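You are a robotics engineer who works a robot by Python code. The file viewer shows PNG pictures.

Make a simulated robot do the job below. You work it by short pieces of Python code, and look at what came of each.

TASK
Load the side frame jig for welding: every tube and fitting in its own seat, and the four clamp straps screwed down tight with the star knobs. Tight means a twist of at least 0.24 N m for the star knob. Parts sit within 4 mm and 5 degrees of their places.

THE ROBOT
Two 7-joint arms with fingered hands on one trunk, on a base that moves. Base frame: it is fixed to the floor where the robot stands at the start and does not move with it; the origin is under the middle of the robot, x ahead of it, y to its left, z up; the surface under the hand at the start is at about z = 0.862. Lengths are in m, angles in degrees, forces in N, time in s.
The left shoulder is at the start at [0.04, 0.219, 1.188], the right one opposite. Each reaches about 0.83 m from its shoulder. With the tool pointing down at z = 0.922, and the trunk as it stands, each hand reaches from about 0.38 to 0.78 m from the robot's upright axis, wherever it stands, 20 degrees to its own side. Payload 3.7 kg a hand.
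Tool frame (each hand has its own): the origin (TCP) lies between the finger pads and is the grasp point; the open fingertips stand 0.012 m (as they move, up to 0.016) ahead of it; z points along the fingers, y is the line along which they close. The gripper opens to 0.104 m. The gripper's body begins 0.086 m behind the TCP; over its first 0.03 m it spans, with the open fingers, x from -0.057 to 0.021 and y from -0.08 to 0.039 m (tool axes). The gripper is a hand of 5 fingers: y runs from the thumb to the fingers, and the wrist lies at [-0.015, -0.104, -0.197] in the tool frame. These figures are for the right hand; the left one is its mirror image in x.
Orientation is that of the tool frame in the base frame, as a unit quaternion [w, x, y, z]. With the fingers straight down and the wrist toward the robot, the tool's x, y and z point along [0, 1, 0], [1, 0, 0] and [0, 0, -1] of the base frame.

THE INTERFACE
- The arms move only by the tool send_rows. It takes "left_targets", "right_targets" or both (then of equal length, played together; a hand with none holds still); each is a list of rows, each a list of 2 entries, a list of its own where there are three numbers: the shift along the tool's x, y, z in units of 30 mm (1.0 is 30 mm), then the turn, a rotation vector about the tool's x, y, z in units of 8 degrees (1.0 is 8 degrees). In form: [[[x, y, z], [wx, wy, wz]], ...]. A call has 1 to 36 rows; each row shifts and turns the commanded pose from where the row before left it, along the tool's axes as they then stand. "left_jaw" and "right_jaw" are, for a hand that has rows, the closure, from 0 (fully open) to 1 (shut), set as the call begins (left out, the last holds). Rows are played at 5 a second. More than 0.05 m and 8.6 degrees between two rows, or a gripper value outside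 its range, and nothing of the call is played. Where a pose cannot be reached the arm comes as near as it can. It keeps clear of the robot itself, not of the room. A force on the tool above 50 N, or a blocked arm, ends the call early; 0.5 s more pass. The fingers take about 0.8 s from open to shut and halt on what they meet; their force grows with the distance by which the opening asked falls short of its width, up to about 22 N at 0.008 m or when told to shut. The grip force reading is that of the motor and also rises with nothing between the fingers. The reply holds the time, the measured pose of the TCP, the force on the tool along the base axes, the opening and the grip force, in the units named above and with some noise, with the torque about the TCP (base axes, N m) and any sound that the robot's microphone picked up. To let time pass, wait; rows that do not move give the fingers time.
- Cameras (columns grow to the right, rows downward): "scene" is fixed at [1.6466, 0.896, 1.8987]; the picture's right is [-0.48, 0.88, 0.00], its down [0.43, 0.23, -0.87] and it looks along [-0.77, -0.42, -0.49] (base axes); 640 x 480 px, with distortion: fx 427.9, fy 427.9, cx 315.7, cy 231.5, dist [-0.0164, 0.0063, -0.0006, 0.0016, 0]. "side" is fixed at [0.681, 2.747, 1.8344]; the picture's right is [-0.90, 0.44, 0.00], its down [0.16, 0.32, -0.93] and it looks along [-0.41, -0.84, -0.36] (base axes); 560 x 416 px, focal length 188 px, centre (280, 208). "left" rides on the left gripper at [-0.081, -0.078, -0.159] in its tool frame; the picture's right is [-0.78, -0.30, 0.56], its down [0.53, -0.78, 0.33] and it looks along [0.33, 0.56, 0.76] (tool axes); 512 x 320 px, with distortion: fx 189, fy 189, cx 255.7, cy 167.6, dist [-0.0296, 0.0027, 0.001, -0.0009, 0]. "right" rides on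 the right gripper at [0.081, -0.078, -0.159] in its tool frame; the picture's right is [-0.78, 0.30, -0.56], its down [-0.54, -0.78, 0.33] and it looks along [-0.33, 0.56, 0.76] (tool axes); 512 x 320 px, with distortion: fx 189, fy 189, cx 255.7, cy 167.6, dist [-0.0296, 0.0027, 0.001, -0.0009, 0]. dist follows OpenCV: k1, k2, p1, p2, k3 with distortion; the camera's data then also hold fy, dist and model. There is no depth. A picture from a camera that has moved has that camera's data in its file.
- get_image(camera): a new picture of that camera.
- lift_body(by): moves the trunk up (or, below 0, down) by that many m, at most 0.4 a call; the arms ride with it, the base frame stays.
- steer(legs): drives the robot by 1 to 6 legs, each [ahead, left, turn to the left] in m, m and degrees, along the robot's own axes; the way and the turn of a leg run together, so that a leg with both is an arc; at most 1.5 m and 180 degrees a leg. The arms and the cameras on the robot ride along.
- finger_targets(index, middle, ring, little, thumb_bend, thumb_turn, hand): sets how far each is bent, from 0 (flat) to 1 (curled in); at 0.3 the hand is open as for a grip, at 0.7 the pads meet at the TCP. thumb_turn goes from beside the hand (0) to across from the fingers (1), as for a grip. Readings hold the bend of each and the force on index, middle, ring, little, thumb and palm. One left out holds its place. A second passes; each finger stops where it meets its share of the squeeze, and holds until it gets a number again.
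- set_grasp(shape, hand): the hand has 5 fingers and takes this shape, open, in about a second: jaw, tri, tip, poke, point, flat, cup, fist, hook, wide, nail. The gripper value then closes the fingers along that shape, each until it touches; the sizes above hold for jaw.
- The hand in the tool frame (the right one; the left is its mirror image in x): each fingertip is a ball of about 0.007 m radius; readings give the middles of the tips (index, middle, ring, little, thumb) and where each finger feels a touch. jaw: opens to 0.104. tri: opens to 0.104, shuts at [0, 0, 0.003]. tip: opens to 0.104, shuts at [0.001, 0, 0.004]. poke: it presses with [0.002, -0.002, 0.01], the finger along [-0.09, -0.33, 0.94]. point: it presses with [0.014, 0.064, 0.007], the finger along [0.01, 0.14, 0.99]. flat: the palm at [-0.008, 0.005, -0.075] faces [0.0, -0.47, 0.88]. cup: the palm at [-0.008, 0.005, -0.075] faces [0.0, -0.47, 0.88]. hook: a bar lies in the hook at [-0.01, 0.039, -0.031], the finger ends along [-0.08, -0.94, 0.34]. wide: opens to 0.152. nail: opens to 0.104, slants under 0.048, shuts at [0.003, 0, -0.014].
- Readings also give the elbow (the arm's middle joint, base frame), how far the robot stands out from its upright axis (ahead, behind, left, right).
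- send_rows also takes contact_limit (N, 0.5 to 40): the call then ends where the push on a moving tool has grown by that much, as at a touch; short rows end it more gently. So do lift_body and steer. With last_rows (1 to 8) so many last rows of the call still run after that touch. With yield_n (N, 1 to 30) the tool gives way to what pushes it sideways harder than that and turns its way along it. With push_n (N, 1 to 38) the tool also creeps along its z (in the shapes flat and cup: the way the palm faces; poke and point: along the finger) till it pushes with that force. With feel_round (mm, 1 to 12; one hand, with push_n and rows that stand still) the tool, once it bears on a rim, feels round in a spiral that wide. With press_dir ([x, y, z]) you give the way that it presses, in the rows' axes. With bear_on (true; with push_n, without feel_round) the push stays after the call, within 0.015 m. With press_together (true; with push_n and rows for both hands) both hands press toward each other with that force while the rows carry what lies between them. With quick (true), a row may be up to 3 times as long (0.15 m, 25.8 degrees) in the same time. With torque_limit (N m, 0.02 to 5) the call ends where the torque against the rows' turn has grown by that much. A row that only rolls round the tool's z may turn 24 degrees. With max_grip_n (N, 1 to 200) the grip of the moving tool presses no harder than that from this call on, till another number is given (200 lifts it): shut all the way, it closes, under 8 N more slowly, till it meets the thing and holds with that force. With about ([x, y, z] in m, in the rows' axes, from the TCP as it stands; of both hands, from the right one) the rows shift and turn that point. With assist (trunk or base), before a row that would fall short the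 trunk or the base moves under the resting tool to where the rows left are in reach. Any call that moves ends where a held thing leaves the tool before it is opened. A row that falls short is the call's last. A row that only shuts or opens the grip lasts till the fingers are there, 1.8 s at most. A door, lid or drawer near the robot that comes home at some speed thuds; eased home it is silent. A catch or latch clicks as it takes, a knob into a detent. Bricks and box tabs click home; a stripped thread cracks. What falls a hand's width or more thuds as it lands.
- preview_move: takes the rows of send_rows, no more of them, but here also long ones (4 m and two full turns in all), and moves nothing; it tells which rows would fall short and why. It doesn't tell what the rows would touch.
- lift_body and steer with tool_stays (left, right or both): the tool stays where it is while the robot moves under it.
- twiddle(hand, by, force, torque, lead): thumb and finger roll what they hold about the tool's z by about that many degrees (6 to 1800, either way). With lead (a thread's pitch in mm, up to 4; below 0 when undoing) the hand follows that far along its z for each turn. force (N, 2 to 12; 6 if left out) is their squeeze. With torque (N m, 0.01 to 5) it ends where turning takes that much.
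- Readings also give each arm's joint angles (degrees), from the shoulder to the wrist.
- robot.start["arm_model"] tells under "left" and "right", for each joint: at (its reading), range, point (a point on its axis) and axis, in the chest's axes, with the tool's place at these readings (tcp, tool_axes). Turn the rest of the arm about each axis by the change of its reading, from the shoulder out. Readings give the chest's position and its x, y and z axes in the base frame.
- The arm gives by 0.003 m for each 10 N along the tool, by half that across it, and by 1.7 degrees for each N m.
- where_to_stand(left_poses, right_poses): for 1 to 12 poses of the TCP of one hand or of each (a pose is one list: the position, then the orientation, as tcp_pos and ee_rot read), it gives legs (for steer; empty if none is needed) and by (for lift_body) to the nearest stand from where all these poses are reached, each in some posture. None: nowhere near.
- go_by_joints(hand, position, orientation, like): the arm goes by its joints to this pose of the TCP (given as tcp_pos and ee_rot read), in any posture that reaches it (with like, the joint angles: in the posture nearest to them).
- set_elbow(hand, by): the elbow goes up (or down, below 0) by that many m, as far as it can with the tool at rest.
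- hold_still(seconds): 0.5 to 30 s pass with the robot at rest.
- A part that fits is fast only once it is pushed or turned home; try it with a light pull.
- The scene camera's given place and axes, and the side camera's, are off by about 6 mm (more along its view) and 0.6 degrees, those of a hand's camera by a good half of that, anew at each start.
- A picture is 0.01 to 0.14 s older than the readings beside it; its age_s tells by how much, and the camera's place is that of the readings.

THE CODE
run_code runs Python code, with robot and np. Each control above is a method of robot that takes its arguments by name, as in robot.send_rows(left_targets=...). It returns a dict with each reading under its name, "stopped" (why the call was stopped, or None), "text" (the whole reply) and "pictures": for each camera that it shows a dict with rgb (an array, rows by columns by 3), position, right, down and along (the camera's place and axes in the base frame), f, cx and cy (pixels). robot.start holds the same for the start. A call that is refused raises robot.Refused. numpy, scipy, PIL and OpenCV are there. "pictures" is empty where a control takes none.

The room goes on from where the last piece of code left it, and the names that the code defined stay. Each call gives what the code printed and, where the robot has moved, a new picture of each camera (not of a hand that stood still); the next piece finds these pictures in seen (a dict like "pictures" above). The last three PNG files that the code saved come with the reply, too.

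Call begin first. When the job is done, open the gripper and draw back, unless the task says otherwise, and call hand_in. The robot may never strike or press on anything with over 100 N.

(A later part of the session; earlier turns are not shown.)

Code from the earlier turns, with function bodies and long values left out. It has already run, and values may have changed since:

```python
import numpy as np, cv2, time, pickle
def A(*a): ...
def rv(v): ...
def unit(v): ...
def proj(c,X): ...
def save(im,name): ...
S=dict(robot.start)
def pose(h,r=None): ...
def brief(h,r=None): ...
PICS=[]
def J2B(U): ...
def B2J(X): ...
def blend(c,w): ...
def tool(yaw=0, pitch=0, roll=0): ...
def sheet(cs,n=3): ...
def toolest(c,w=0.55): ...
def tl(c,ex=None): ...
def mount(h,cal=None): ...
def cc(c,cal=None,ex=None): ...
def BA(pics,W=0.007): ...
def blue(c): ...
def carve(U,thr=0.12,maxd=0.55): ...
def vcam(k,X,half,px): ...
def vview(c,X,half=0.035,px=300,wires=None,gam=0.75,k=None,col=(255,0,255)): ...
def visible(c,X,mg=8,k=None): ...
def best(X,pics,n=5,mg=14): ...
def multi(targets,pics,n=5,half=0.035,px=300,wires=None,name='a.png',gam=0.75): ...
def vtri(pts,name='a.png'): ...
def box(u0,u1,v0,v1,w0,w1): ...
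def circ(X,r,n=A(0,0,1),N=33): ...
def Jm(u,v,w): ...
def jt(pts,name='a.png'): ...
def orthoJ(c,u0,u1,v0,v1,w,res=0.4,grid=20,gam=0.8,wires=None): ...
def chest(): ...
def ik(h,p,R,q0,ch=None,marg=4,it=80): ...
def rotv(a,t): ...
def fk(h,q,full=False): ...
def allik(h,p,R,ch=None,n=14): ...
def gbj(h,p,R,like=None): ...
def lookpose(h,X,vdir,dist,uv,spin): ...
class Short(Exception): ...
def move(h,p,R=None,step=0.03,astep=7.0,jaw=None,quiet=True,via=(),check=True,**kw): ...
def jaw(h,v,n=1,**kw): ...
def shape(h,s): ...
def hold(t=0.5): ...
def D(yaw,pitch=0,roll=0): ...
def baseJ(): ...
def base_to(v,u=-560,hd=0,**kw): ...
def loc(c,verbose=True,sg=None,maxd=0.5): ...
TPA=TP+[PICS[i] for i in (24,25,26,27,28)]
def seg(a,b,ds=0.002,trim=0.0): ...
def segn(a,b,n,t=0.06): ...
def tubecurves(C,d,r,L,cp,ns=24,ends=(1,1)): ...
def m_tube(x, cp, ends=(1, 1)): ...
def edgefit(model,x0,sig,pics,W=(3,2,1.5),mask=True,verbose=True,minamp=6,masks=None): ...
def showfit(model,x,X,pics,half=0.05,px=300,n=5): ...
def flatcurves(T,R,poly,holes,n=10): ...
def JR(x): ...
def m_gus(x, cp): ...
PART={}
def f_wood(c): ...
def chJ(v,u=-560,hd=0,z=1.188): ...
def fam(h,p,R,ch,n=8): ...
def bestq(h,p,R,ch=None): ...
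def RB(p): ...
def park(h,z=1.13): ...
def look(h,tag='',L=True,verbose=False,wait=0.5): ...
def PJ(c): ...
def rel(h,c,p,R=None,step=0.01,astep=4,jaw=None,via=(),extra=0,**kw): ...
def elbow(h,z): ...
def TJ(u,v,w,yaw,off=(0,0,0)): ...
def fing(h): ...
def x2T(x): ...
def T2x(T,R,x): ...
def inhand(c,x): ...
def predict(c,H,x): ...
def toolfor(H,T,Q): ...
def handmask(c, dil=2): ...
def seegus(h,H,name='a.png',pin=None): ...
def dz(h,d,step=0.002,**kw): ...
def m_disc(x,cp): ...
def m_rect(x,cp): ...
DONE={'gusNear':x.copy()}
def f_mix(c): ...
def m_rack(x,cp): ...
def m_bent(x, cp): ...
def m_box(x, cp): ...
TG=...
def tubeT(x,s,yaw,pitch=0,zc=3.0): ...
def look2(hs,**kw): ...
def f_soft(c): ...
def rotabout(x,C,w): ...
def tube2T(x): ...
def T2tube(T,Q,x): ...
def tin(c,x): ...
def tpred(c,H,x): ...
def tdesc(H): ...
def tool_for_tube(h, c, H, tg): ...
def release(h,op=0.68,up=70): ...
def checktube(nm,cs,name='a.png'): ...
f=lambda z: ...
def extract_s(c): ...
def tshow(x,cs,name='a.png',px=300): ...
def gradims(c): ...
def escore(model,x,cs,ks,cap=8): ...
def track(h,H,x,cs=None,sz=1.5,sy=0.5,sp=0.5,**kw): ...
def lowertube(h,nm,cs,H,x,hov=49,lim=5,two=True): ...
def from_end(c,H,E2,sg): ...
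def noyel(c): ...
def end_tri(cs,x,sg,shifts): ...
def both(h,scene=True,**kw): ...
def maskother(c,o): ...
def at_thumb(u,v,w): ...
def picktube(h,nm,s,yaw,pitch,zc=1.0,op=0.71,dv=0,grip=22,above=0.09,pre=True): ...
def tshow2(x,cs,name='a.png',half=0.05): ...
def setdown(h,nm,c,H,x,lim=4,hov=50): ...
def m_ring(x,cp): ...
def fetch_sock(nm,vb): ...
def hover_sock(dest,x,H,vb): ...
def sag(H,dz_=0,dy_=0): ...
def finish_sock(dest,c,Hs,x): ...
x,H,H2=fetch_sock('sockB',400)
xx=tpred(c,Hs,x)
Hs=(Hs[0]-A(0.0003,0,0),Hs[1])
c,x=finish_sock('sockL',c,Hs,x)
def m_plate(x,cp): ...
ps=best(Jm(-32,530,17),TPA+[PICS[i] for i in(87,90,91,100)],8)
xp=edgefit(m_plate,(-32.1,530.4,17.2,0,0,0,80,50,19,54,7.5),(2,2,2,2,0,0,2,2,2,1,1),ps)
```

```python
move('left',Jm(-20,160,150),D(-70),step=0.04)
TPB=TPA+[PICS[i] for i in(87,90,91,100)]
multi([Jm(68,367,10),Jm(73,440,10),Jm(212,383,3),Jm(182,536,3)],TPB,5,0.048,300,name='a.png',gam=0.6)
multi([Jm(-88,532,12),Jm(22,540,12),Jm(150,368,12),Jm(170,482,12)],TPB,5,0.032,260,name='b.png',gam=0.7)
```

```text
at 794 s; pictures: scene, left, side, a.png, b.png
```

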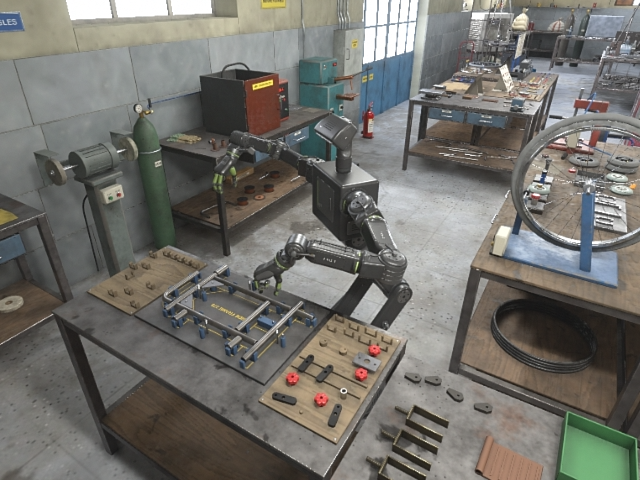

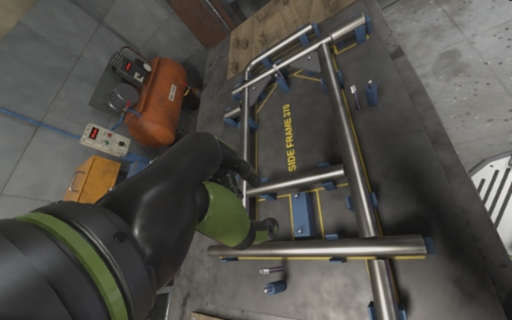

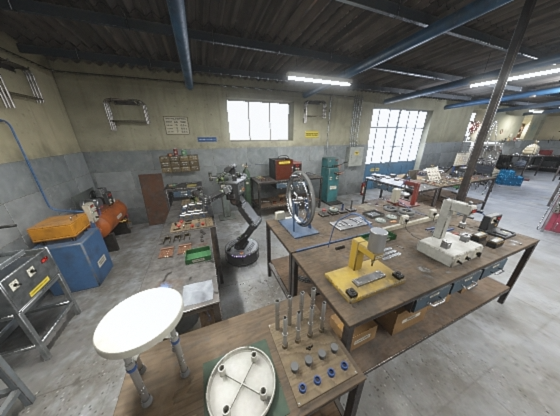

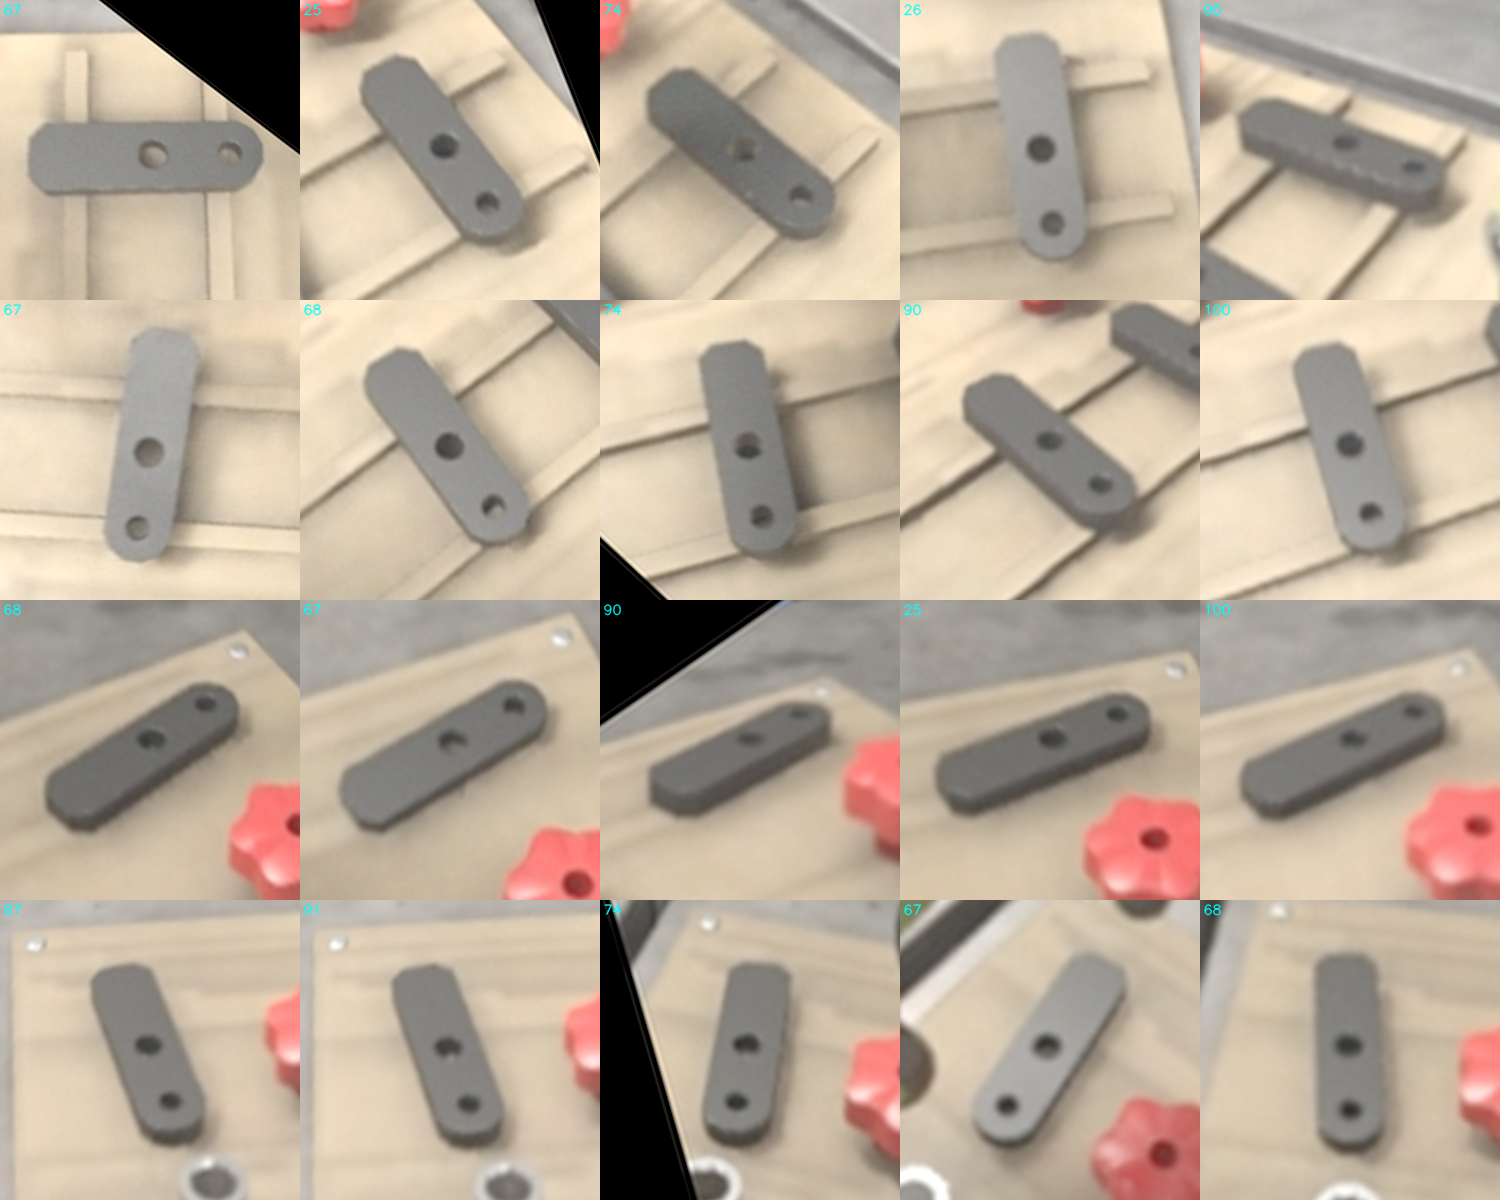

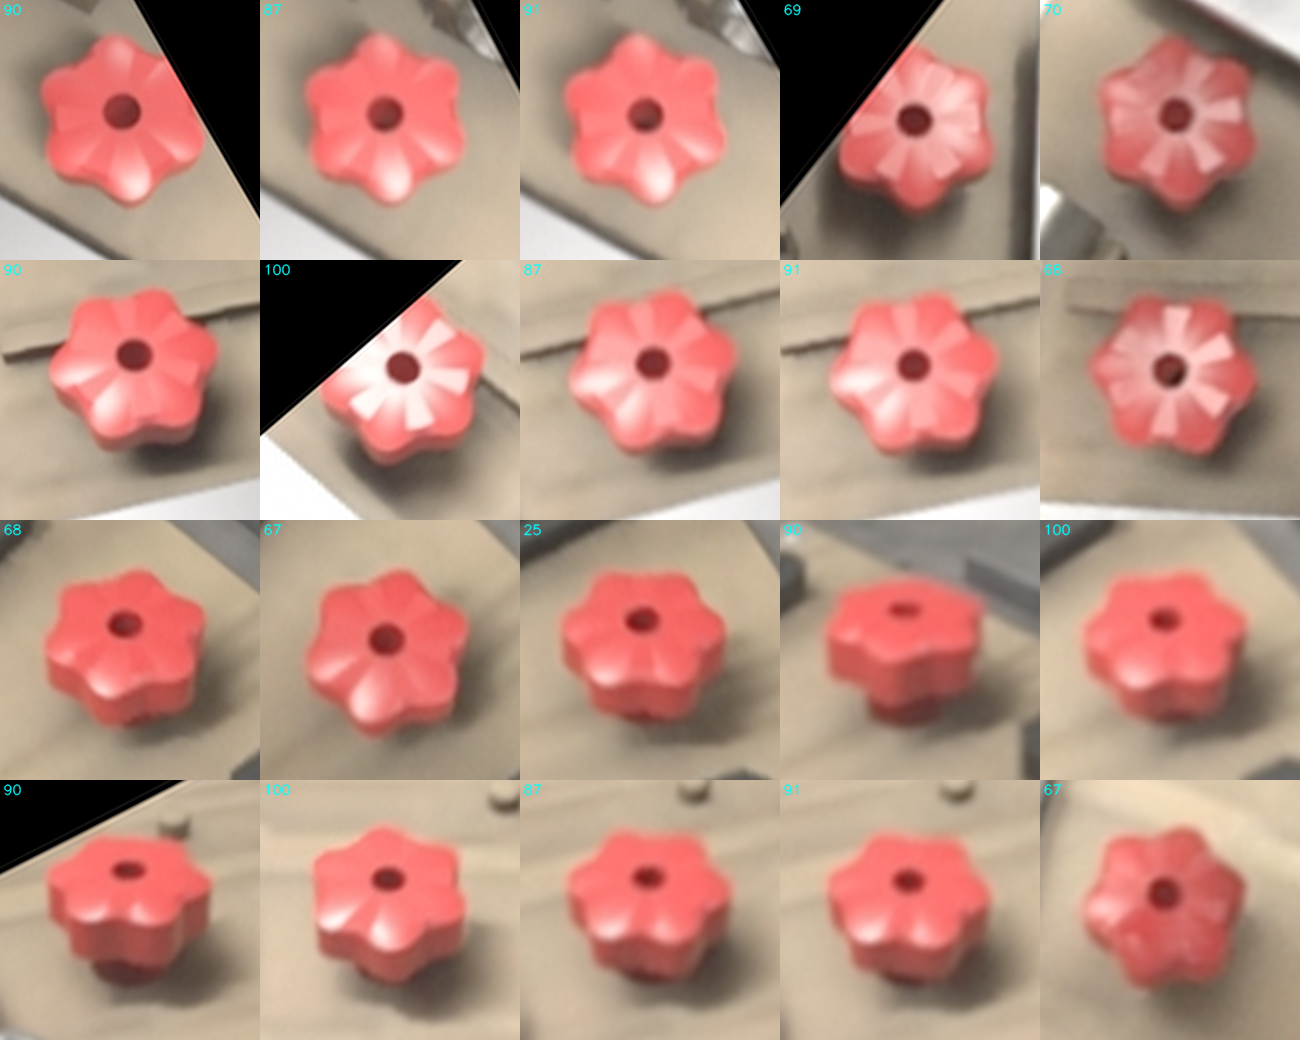

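View /tmp/a.png

```text
The path /tmp/a.png does not exist. Please provide a valid path.
```

```python
import inspect,time
SP={'A':([(153,155),(444,146),(744,148),(1041,148),(1346,142)],[(230,153),(487,203),(801,194),(1052,224),(1413,167)]),
'B':([(149,452),(450,446),(748,445),(1050,441),(1350,444)],[(137,528),(494,506),(762,517),(1101,484),(1371,512)]),
'C':([(151,739),(454,742),(750,739),(1053,738),(1354,739)],[(206,704),(514,705),(800,713),(1117,714),(1415,711)]),
'D':([(148,1045),(448,1047),(747,1043),(1046,1047),(1349,1046)],[(170,1101),(469,1104),(737,1102),(1008,1105),(1351,1110)])}
STR={}
for k,(a,b) in SP.items():
    s=jt(a,'a.png'); p=jt(b,'a.png'); d=s-p; STR[k]=(s,p); print(k,np.linalg.norm(d),np.degrees(np.arctan2(d[1],d[0])))
KN=[jt(r,'b.png') for r in ([(122,111),(385,114),(646,115),(914,120),(1176,115)],[(134,355),(403,368),(653,364),(914,366),(1170,370)],[(125,624),(387,639),(642,620),(904,610),(1165,620)],[(128,870),(388,879),(649,877),(908,881),(1164,894)])]
multi([Jm(*STR[k][0]) for k in 'ABCD'],TPB,5,0.055,300,name='a.png')
multi([Jm(*(k-A(0,0,10))) for k in KN],TPB,5,0.04,300,name='b.png')
```

```text
[ 67.5 370.   15.5] [1.2 1.3 0.6 0.5 0.7]
[ 43.4 370.   15.5] [1.3 0.6 1.2 0.7 1.7]
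A 24.080805556834747 -0.06679782073253819
[ 72.5 440.4  14.9] [0.9 0.1 1.2 0.6 1. ]
[ 48.4 442.7  15.4] [0.5 0.5 1.4 0.3 1.6]
B 24.180111041050598 -5.418767524920545
[213.3 381.6   6.2] [0.9 2.  1.5 1.4 1.3]
[218.4 358.3   6.5] [0.6 0.3 1.  1.2 1.9]
C 23.840779721580443 102.3617906112477
[180.8 536.6   6.6] [0.7 1.7 1.7 0.9 1.4]
[157.9 532.2   5.6] [0.4 1.6 1.1 0.1 1. ]
D 23.347684108562813 10.712696199550859
[-87.5 530.5  26.9] [1.5 1.8 3.1 3.4 1.2]
[ 24.8 538.5  24.3] [2.1 0.4 1.4 2.9 2.3]
[149.  370.3  24.8] [0.4 1.9 1.3 1.9 1.3]
[168.4 482.8  24.8] [1.1 1.7 1.  2.3 0.7]
at 794 s; pictures: a.png, b.png
```

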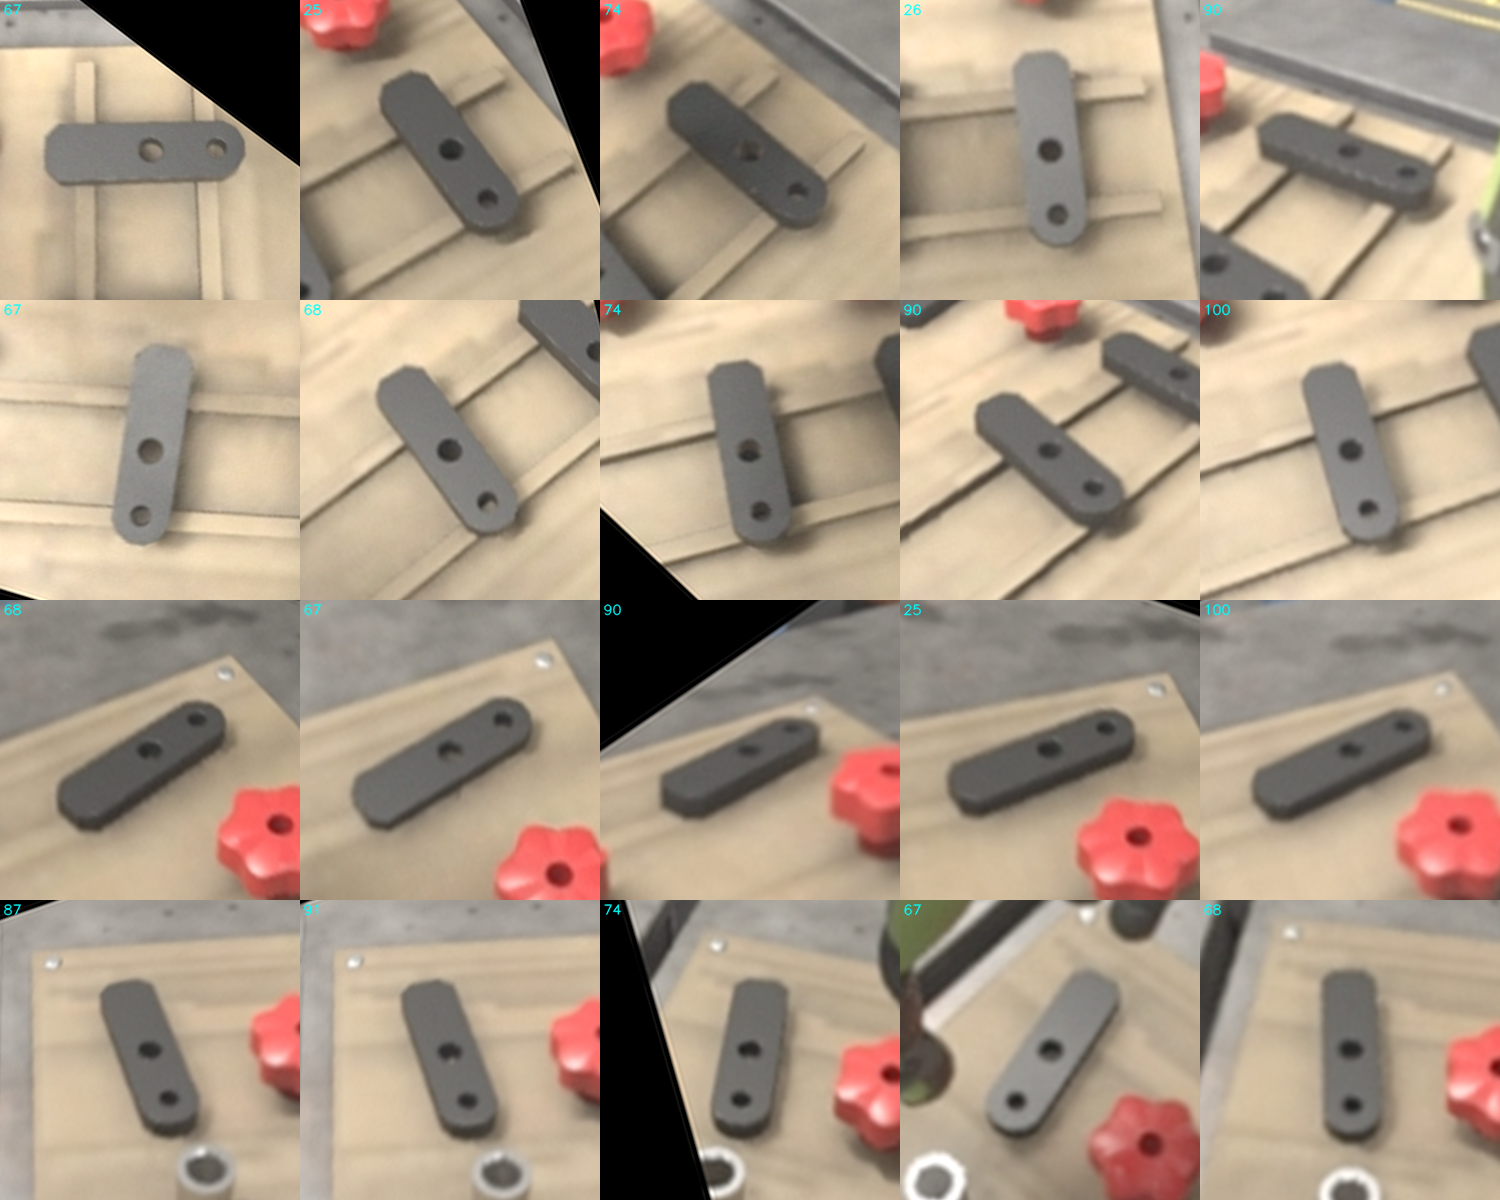

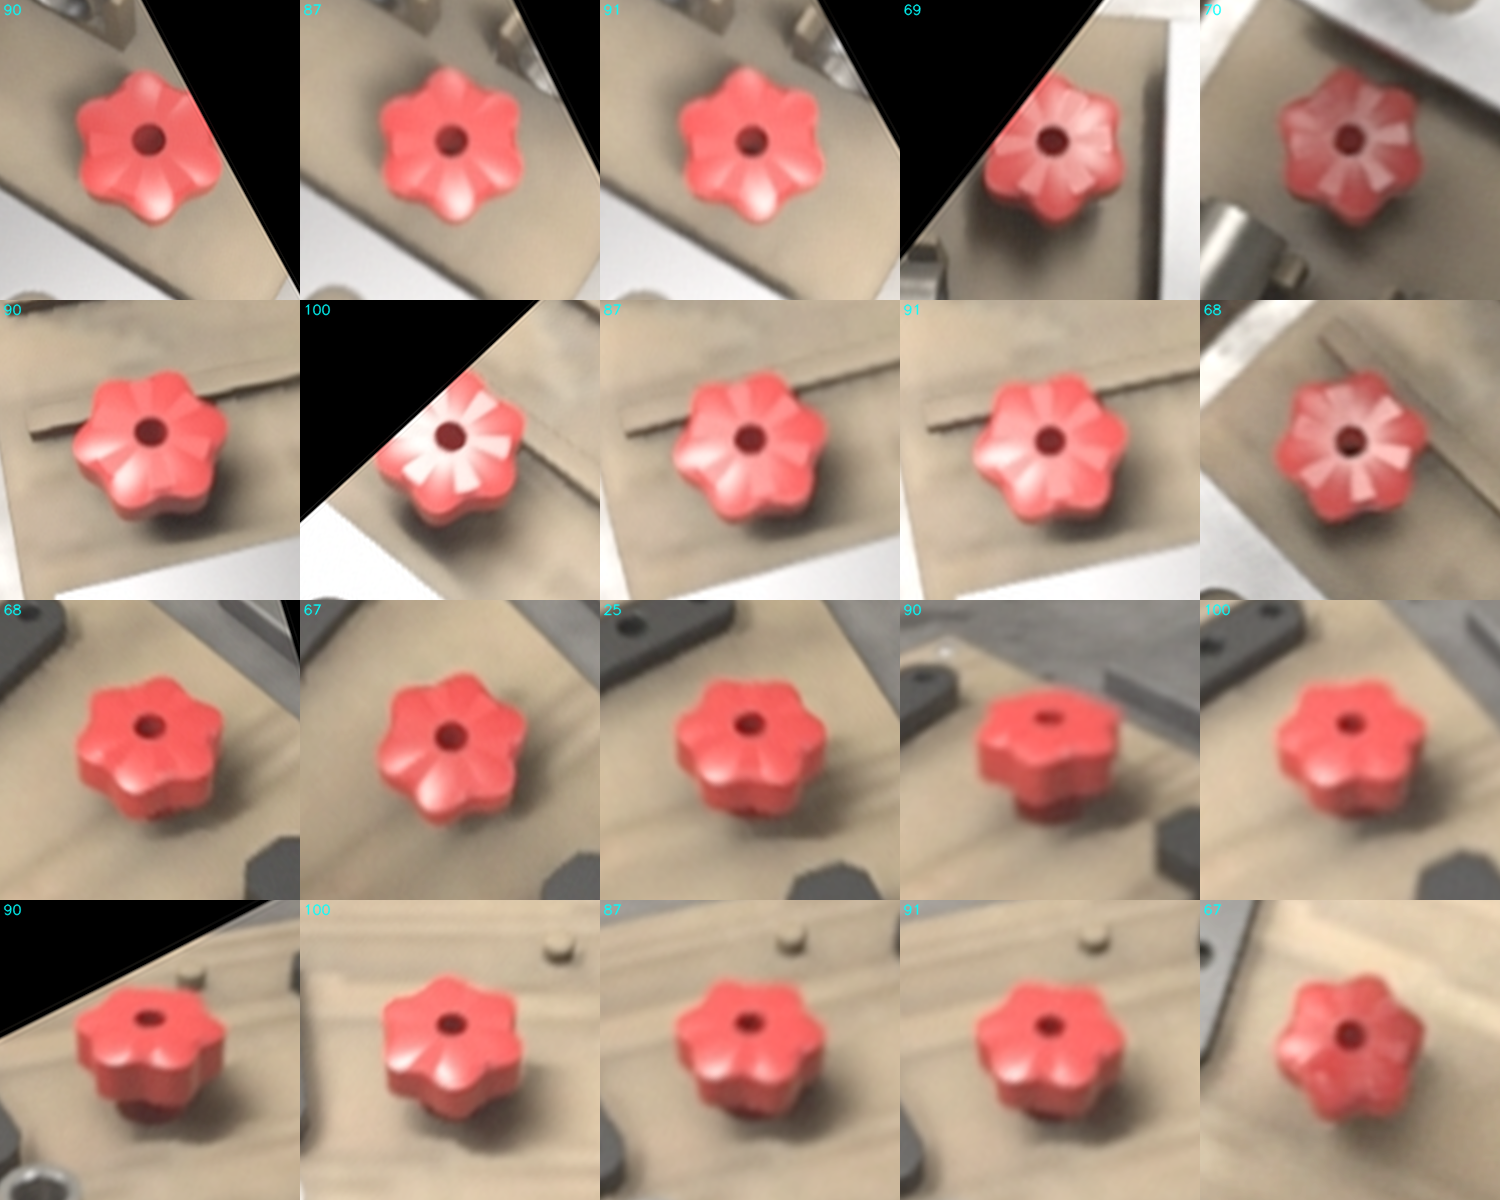

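```python
def m_strap(x,cp):
    Ln,W,hx,ch,d0,d1,sp,t=x[6:14]; Q=JR(x); T=Jm(*x[:3]); h=W/2
    cl=Q.T@(cp-T)*1000
    segs=[]
    def S_(a,b,n):
        s=np.linspace(0.1,0.9,n)[:,None]; a=np.array(a);b=np.array(b); p=a+(b-a)*s; d=unit(b-a); segs.append((p,np.array([d[1],-d[0]])))
    S_((-hx,-h),(Ln-ch,-h),16); S_((Ln-ch,-h),(Ln,-h+ch),3); S_((Ln,-h+ch),(Ln,h-ch),4); S_((Ln,h-ch),(Ln-ch,h),3); S_((Ln-ch,h),(-hx,h),16)
    for k in range(4):
        a=np.radians(90+45*k+np.linspace(4,41,4)); am=a.mean(); segs.append((np.c_[-hx+h*np.cos(a),h*np.sin(a)],np.array([np.cos(am),np.sin(am)])))
    out=[]
    for p,n in segs:
        out.append(np.c_[p,np.zeros(len(p))])
        if (cl[:2]-p.mean(0))@n/np.linalg.norm(cl)>0.12: out.append(np.c_[p,np.full(len(p),-t)])
    for u,d,n in ((0,d0,21),(-sp,d1,17)):
        a=np.linspace(0,2*np.pi,n); out.append(np.c_[u+d/2*np.cos(a),d/2*np.sin(a),0*a])
    return [o/1000@Q.T+T for o in out]
SX={}
for k in 'ABCD':
    s,p=STR[k]; d=s-p
    x0=np.array([*s,np.degrees(np.arctan2(d[1],d[0])),0,0,38,22,24,5,9,7,24,10],float)
    pics=best(Jm(*s),TPB,7)
    r=edgefit(m_strap,x0,[2,2,2,4,.1,.1,3,2,2,2,1,1,.5,2],pics,W=(3,2,1.5))
    print(k,r if not isinstance(r,tuple) else np.round(r[0],2)); SX[k]=r
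```

```text
fit [ 67.9  369.72  14.68   0.06  -0.03  -0.03  38.64  21.59  24.4    4.77   8.32   6.8   24.06   8.65] n 730 med 0.48
A [ 67.8966 369.72    14.678    0.055   -0.0319  -0.0332  38.6389  21.5946  24.3978   4.7688   8.3194   6.8016  24.0576   8.6498]
fit [ 72.64 440.59  14.68  -5.3   -0.05  -0.01  38.76  21.66  24.16   5.09   8.55   6.81  24.01   8.3 ] n 725 med 0.43
B [ 72.6396 440.5871  14.6848  -5.3018  -0.0538  -0.0061  38.7621  21.6634  24.1589   5.0859   8.5472   6.8069  24.0089   8.3033]
fit [212.82 381.9    6.37 103.     0.01   0.03  39.11  21.58  23.66   5.12   8.11   6.44  24.03   8.52] n 842 med 0.39
C [212.8226 381.8965   6.3656 102.9963   0.0068   0.0288  39.1104  21.5829  23.6551   5.117    8.1145   6.4444  24.0263   8.5213]
fit [181.31 536.69   6.19  10.45  -0.02   0.01  38.76  21.37  24.6    4.99   7.87   6.01  24.09   8.27] n 777 med 0.41
D [181.3094 536.6919   6.1859  10.455   -0.0179   0.0112  38.7639  21.3679  24.5985   4.9888   7.8694   6.0075  24.0901   8.2716]
at 794 s; pictures: none, as the robot has not moved
```

```python
for k in SX: SX[k]=np.array(SX[k],float)
print(brief('left')); print(brief('right'))
move('left',Jm(-60,200,190),D(-45))
base_to(164,u=-590,hd=0)
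print(np.round(B2J(pose('left')[0])*1000), np.round(B2J(pose('right')[0])*1000))
```

```text
left p=[0.6896 0.2127 1.012 ] z=[ 0.007 -0.005 -1.   ] y=[ 0.285 -0.959  0.007] F=[0.3, 1.1, 0.7] T=[0.01, 0.05, -0.02] open=0.0359 grip=0.1 stop=None
right p=[ 0.2752 -0.2764  1.1286] z=[-0.001  0.002 -1.   ] y=[ 0.974 -0.226 -0.002] F=[-1.0, -0.1, -0.6] T=[0.01, -0.01, 0.01] open=0.0648 grip=0.0 stop=None
base [-592.  160.] -0.7 None
[-188.  478.  191.] [-165. -170.  266.]
at 800 s; pictures: scene, right, left, side
```

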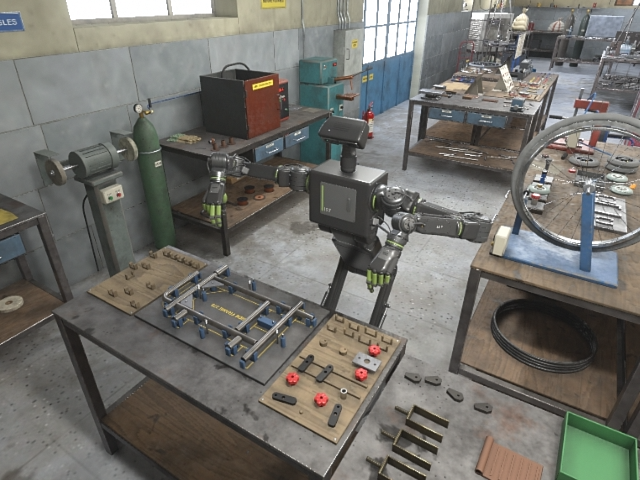

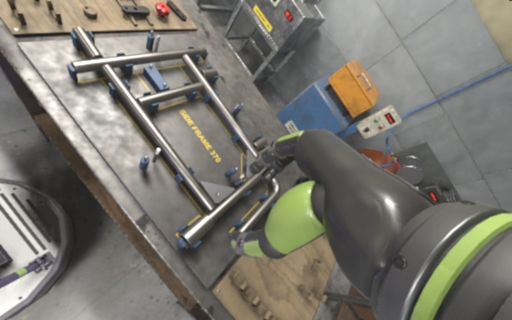

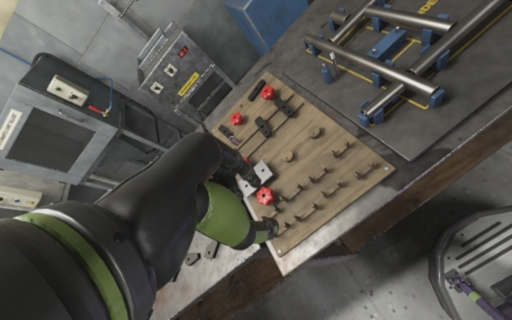

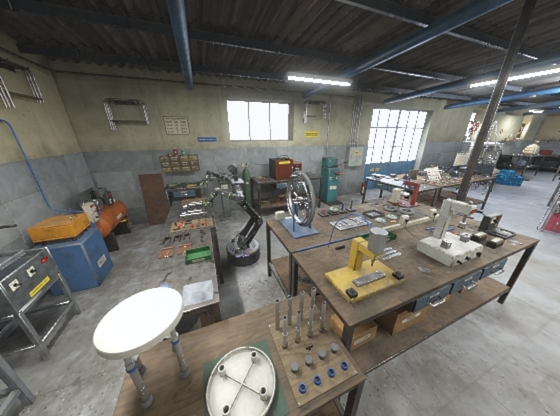

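```python
base_to(200,u=-590,hd=0)
KP=[]
for (u,v,w,y) in [(-60,480,90,0),(-20,470,70,30),(-40,470,70,-20)]:
    try:
        move('left',Jm(u,v,w),D(y)); KP.append(look2(['left'])[0]); print(KP[-1]['id'],KP[-1]['nl'],S['left_elbow'] if 'left_elbow' in S else '')
    except Short as e: print(e)
multi([Jm(*(k-A(0,0,10))) for k in KN[:2]],KP+TPB,5,0.04,300,name='b.png')
im=orthoJ(KP[0],-260,260,300,620,-2,res=0.5); 
print(type(im))
save(im,'a.png')
```

```text
base [-591.  203.] -0.8 None
295 40 [0.3547, 0.7562, 1.1008]
296 0 [0.4077, 0.6959, 1.0732]
297 60 [0.3618, 0.7479, 1.1033]
<class 'numpy.ndarray'>
at 808 s; pictures: scene, right, left, side, b.png, a.png
```

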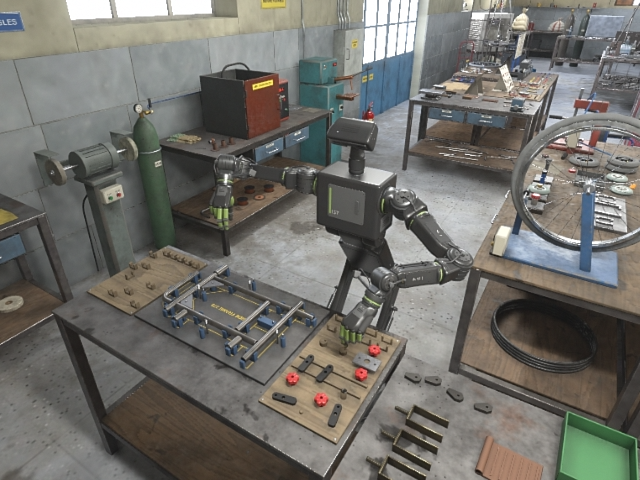

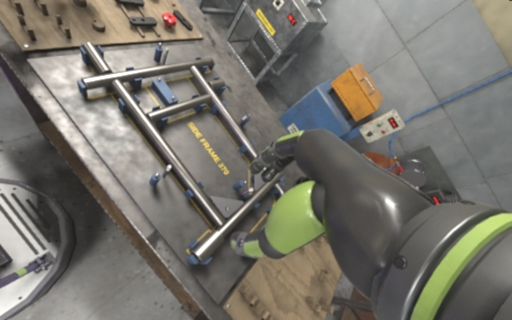

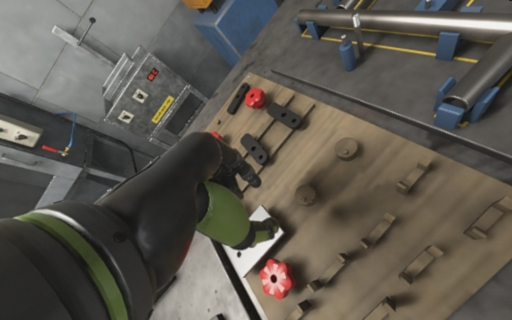

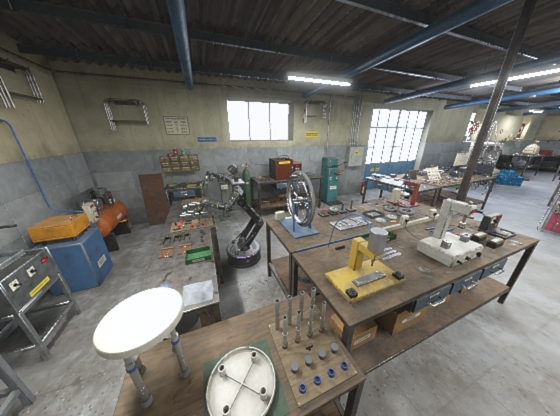

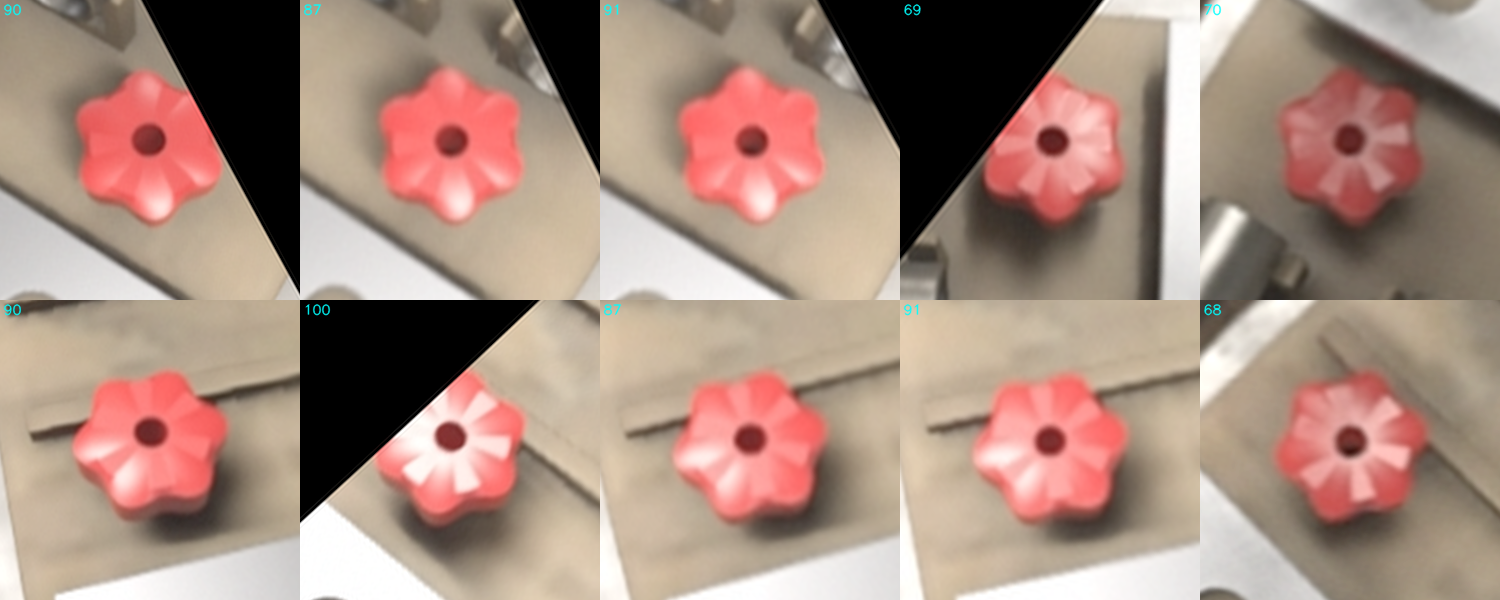

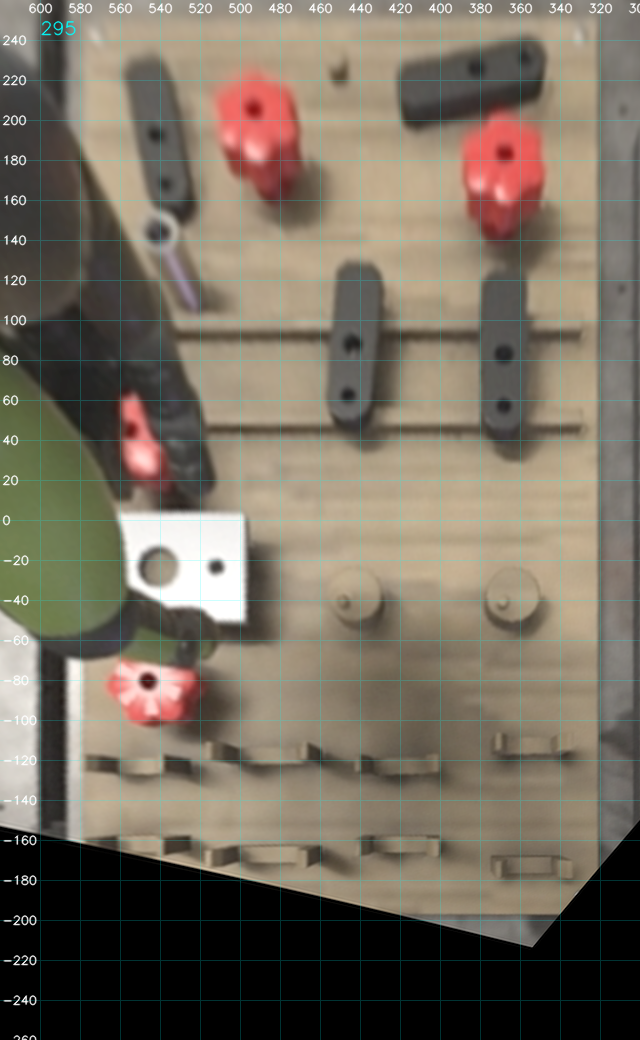

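```python
def f_red(c):
    a=c['rgb'].astype(np.float32); a=cv2.GaussianBlur(a,(0,0),0.5)
    return np.stack([(a[...,0]-a[...,1])*1.2,a[...,0]*0.5],-1)
def kr(ph,ro,ri): return (ro+ri)/2+(ro-ri)/2*np.cos(6*ph)
def m_knob(x,cp,hub=True):
    # origin: top of the hole; yaw: heading of a lobe
    ro,ri,z1,z2,d,rh,H=x[6:13]; Q=JR(x); T=Jm(*x[:3]); cl=Q.T@(cp-T)*1000; out=[]
    for k in range(12):
        ph=np.radians(30*k+np.linspace(-11,11,4)); r=kr(ph,ro,ri); p=np.c_[r*np.cos(ph),r*np.sin(ph)]
        n=A(np.cos(np.radians(30*k)),np.sin(np.radians(30*k)),0); d_=unit(cl-A(*(n[:2]*18),-8)); s=n@d_
        hz=np.hypot(d_[0],d_[1])
        if k%2 and abs(s)<0.6*hz and hz>0.25: continue
        if s<-0.04: out.append(np.c_[p,np.full(4,-z1)])
        elif s>0.04: out.append(np.c_[p,np.full(4,-z2)])
    a=np.linspace(0,2*np.pi,21); out.append(np.c_[d/2*np.cos(a),d/2*np.sin(a),0*a])
    if hub:
        a0=np.arctan2(cl[1],cl[0]); tn=np.hypot(*cl[:2])/max(cl[2]+20,1e-3)
        if tn>1.15: a=a0+np.radians(np.linspace(-45,45,7)); out.append(np.c_[rh*np.cos(a),rh*np.sin(a),np.full(7,-H)])
    return [o/1000@Q.T+T for o in out]
def lobe_yaw(X,c,w):
    k=cc(c); g=f_red(c)[...,0]; ph=np.radians(np.arange(0,360,3)); acc=0
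    for r in (17.5,18.5,19.5):
        P=np.array([Jm(X[0]+r*np.cos(p),X[1]+r*np.sin(p),w) for p in ph]); uv=proj(k,P).astype(np.float32)
        s=cv2.remap(g,uv[None,:,0],uv[None,:,1],cv2.INTER_LINEAR)[0]; acc=acc+((s-s.mean())*np.exp(6j*ph)).sum()
    return acc
KX=[]
for i,k in enumerate(KN):
    pics=best(Jm(*k),TPB+KP,8,mg=22)
    y=np.degrees(np.angle(sum(lobe_yaw(k,c,k[2]-7) for c in pics)))/6
    x0=np.array([k[0],k[1],24.8,y,0,0,20,17,3,14,8,9,27.])
    x=edgefit(m_knob,x0,[2,2,2,6,.1,.1,1,1,2,3,1,1,2],pics,W=(3,2,1.5),feat=f_red); KX.append(np.array(x)); print(y)
rows=[]
for x in KX:
    pics=best(Jm(*x[:3]),TPB+KP,5,mg=22)
    rows.append(np.hstack([vview(c,Jm(x[0],x[1],15),0.035,300,m_knob(x,cc(c)['position']),col=(0,255,255))[0] for c in pics]))
save(np.vstack(rows),'a.png')
```

```text
fit [-87.52 530.5   26.49 -23.35   0.    -0.    19.9   16.54   1.84   7.27   8.03   9.    27.  ] n 469 med 0.67
-23.40170578008913
fit [ 24.81 538.62  25.41  26.99   0.02   0.01  19.59  16.28   1.5   11.47   7.95   9.    27.  ] n 412 med 0.56
28.53446528137393
fit [148.91 370.57  24.93   5.75   0.02  -0.    19.5   16.47   1.79  14.33   7.83   9.2   28.16] n 479 med 0.40
6.777302090818693
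fit [168.6  482.89  24.83   4.2    0.01   0.    19.25  16.49   1.63  14.65   7.41   9.    27.  ] n 464 med 0.41
5.573760186139206
at 808 s; pictures: a.png
```

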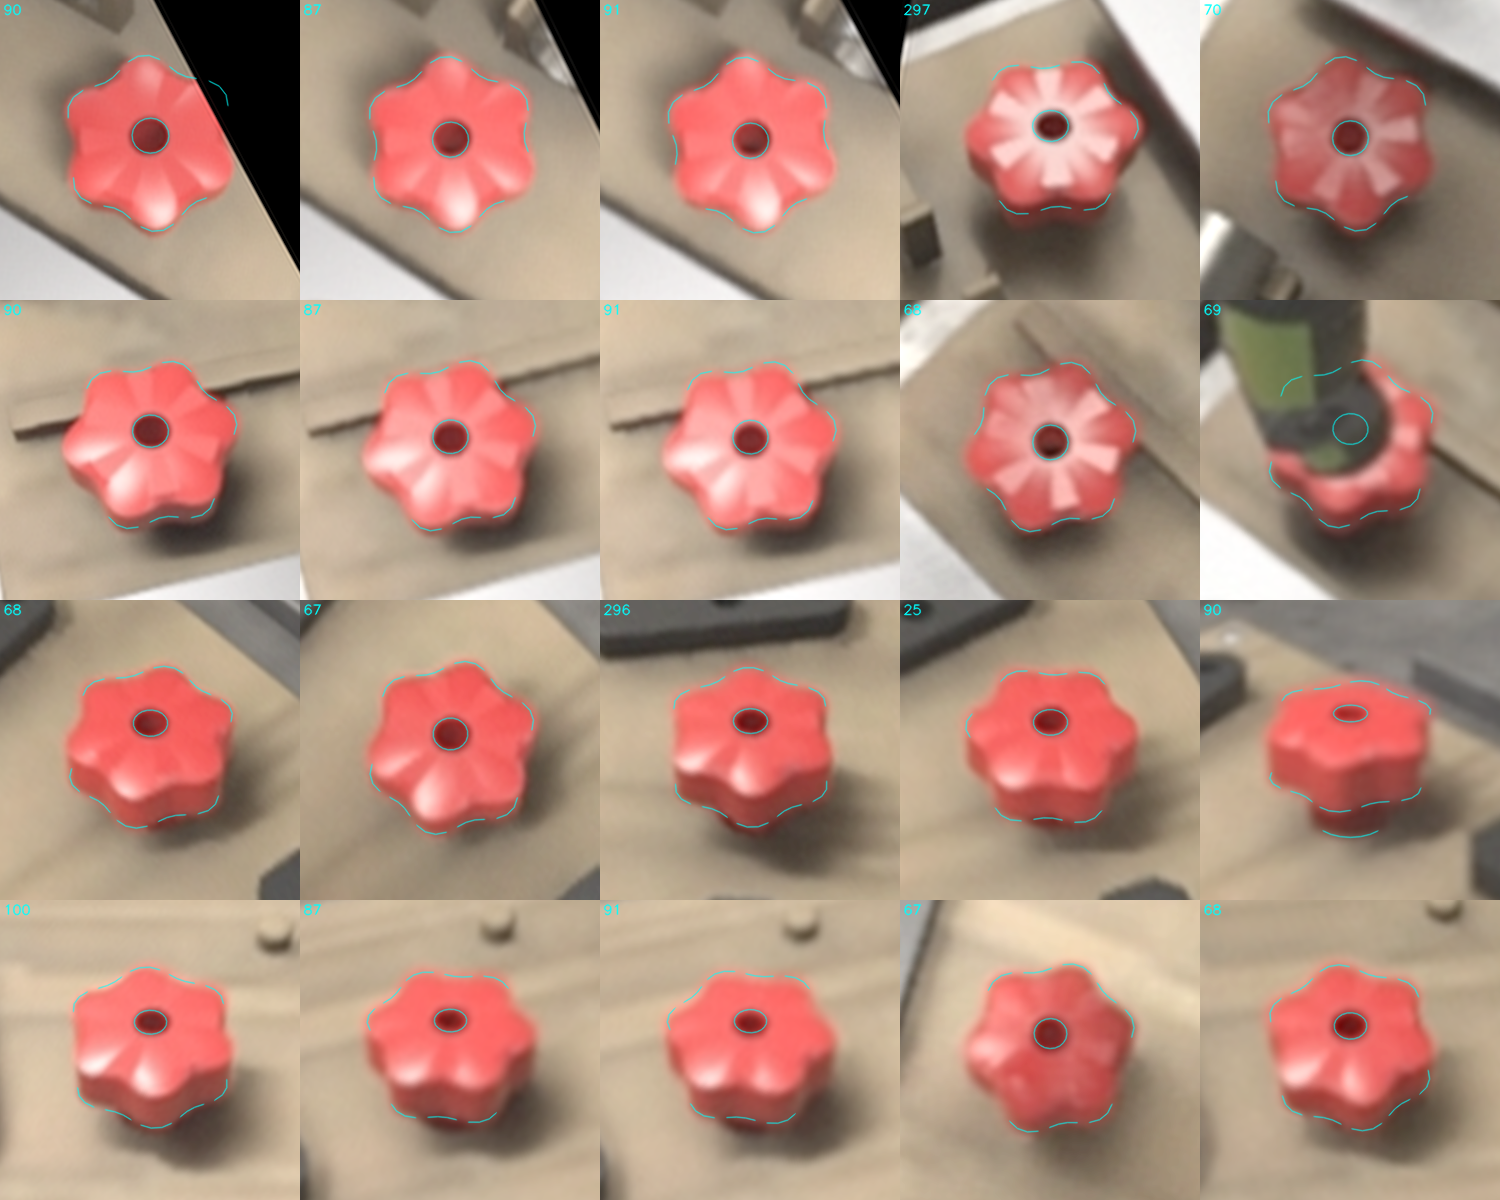

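```python
KS=[19.7,16.5,1.7,14.5,7.9,9,27.3]
for i in range(4):
    x0=np.array([*KX[i][:2],24.9,KX[i][3],0,0,*KS]); pics=best(Jm(*x0[:3]),TPB+KP,8,mg=22)
    KX[i]=np.array(edgefit(m_knob,x0,[2,2,.3,6,.1,.1]+[.01]*7,pics,W=(2,1.5),feat=f_red))
for v,u,hd in [(200,-590,0),(280,-590,0),(350,-590,0),(280,-590,20),(350,-590,20)]:
    print(v,hd,[bestq('left',Jm(*p),D(y),chJ(v,u,hd)) for p,y in [((-87,530,20),66),((25,538,20),57),((-72,403,20),30),((2,403,20),30),((-33,530,18),0)]])
```

```text
fit [-87.56 530.48  26.4  -23.15  -0.01  -0.01  19.7   16.5    1.7   14.5    7.9    9.    27.3 ] n 454 med 0.66
fit [ 24.93 538.64  25.25  27.06   0.04   0.01  19.7   16.5    1.7   14.5    7.9    9.    27.3 ] n 425 med 0.57
fit [148.99 370.52  24.79   5.96  -0.02   0.02  19.7   16.5    1.7   14.5    7.9    9.    27.3 ] n 479 med 0.41
fit [168.56 482.83  24.82   4.5   -0.03  -0.    19.7   16.5    1.7   14.5    7.9    9.    27.3 ] n 464 med 0.45
200 0 [(29, [95, 48, -118, 101, 57, -86, 127], 1.2), (39, [88, 38, -108, 72, 56, -76, 102], 1.17), (36, [90, 40, -111, 107, 46, -79, 108], 1.18), (42, [86, 34, -105, 88, 49, -73, 96], 1.17), (50, [55, 59, -62, 94, 51, -57, 38], 1.09)]
280 0 [(26, [97, 35, -121, 100, 64, -89, 136], 1.21), (36, [90, 28, -111, 72, 60, -79, 110], 1.18), (34, [92, 26, -113, 102, 51, -81, 116], 1.19), (39, [88, 22, -108, 83, 52, -76, 103], 1.17), (45, [81, 53, -99, 99, 49, -53, 62], 1.15)]
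350 0 [(25, [98, 23, -122, 96, 70, -90, 142], 1.22), (33, [91, 18, -114, 69, 64, -82, 115], 1.18), (33, [93, 14, -114, 95, 57, -82, 120], 1.2), (34, [85, 11, -103, 75, 51, -81, 103], 1.16), (45, [61, 42, -71, 99, 39, -70, 58], 1.08)]
280 20 [(30, [93, 7, -116, 79, 65, -85, 124], 1.2), (17, [78, -6, -90, 36, 45, -77, 87], 1.13), (27, [74, 4, -90, 82, 37, -87, 91], 1.1), (16, [76, -7, -90, 56, 41, -75, 80], 1.12), (46, [77, 23, -90, 77, 54, -54, 45], 1.12)]
350 20 [(22, [88, -1, -108, 74, 62, -93, 125], 1.17), (6, [80, -17, -99, 29, 53, -77, 91], 1.14), (15, [73, -8, -90, 74, 36, -89, 93], 1.1), (4, [76, -19, -90, 46, 40, -76, 81], 1.12), (38, [76, 15, -90, 78, 49, -59, 53], 1.11)]
at 808 s; pictures: none, as the robot has not moved
```

```python
def kfit(x,pics,sig=(2,2,.3,5,.05,.05),W=(3,2,1.5),show=True,name='a.png',verbose=True):
    x=np.array(edgefit(m_knob,np.array(x,float),list(sig)+[.01]*7,pics,W=W,feat=f_red,verbose=verbose))
    if show:
        T,Q=x2T(x)
        save(np.hstack([vview(c,T-Q[:,2]*0.012,0.045,400,m_knob(x,cc(c)['position']),col=(0,255,255))[0] for c in pics]),name)
    return x
def valley(x,want):
    y=x[3]+30; return y+60*round((want-y)/60)
x=KX[0]; y=valley(x,60)
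move('left',Jm(x[0],x[1],70),D(y),jaw=0.5,via=[(Jm(-40,470,90),D(-20))])
c=look2(['left'])[0]; print(c['nl'],y,PJ(c)); print(np.round(c['tips']*1000,1)); fing('left')
x1=kfit(x,[c])
```

```text
0 66.84814613284279 [-88.6405 527.8463  70.3894  -0.0721  -0.0657  66.9058]
[[  0.3  32.9   3.7]
 [  9.1  -3.5 -46.8]
 [ 25.1  -7.6 -56. ]
 [ 36.8  -7.8 -63. ]
 [ -0.5 -33.6   3. ]]
fit [-86.58 529.71  26.29 -23.71  -0.01  -0.01  19.7   16.5    1.7   14.5    7.9    9.    27.3 ] n 73 med 0.28
at 812 s; pictures: scene, left, side, a.png
```

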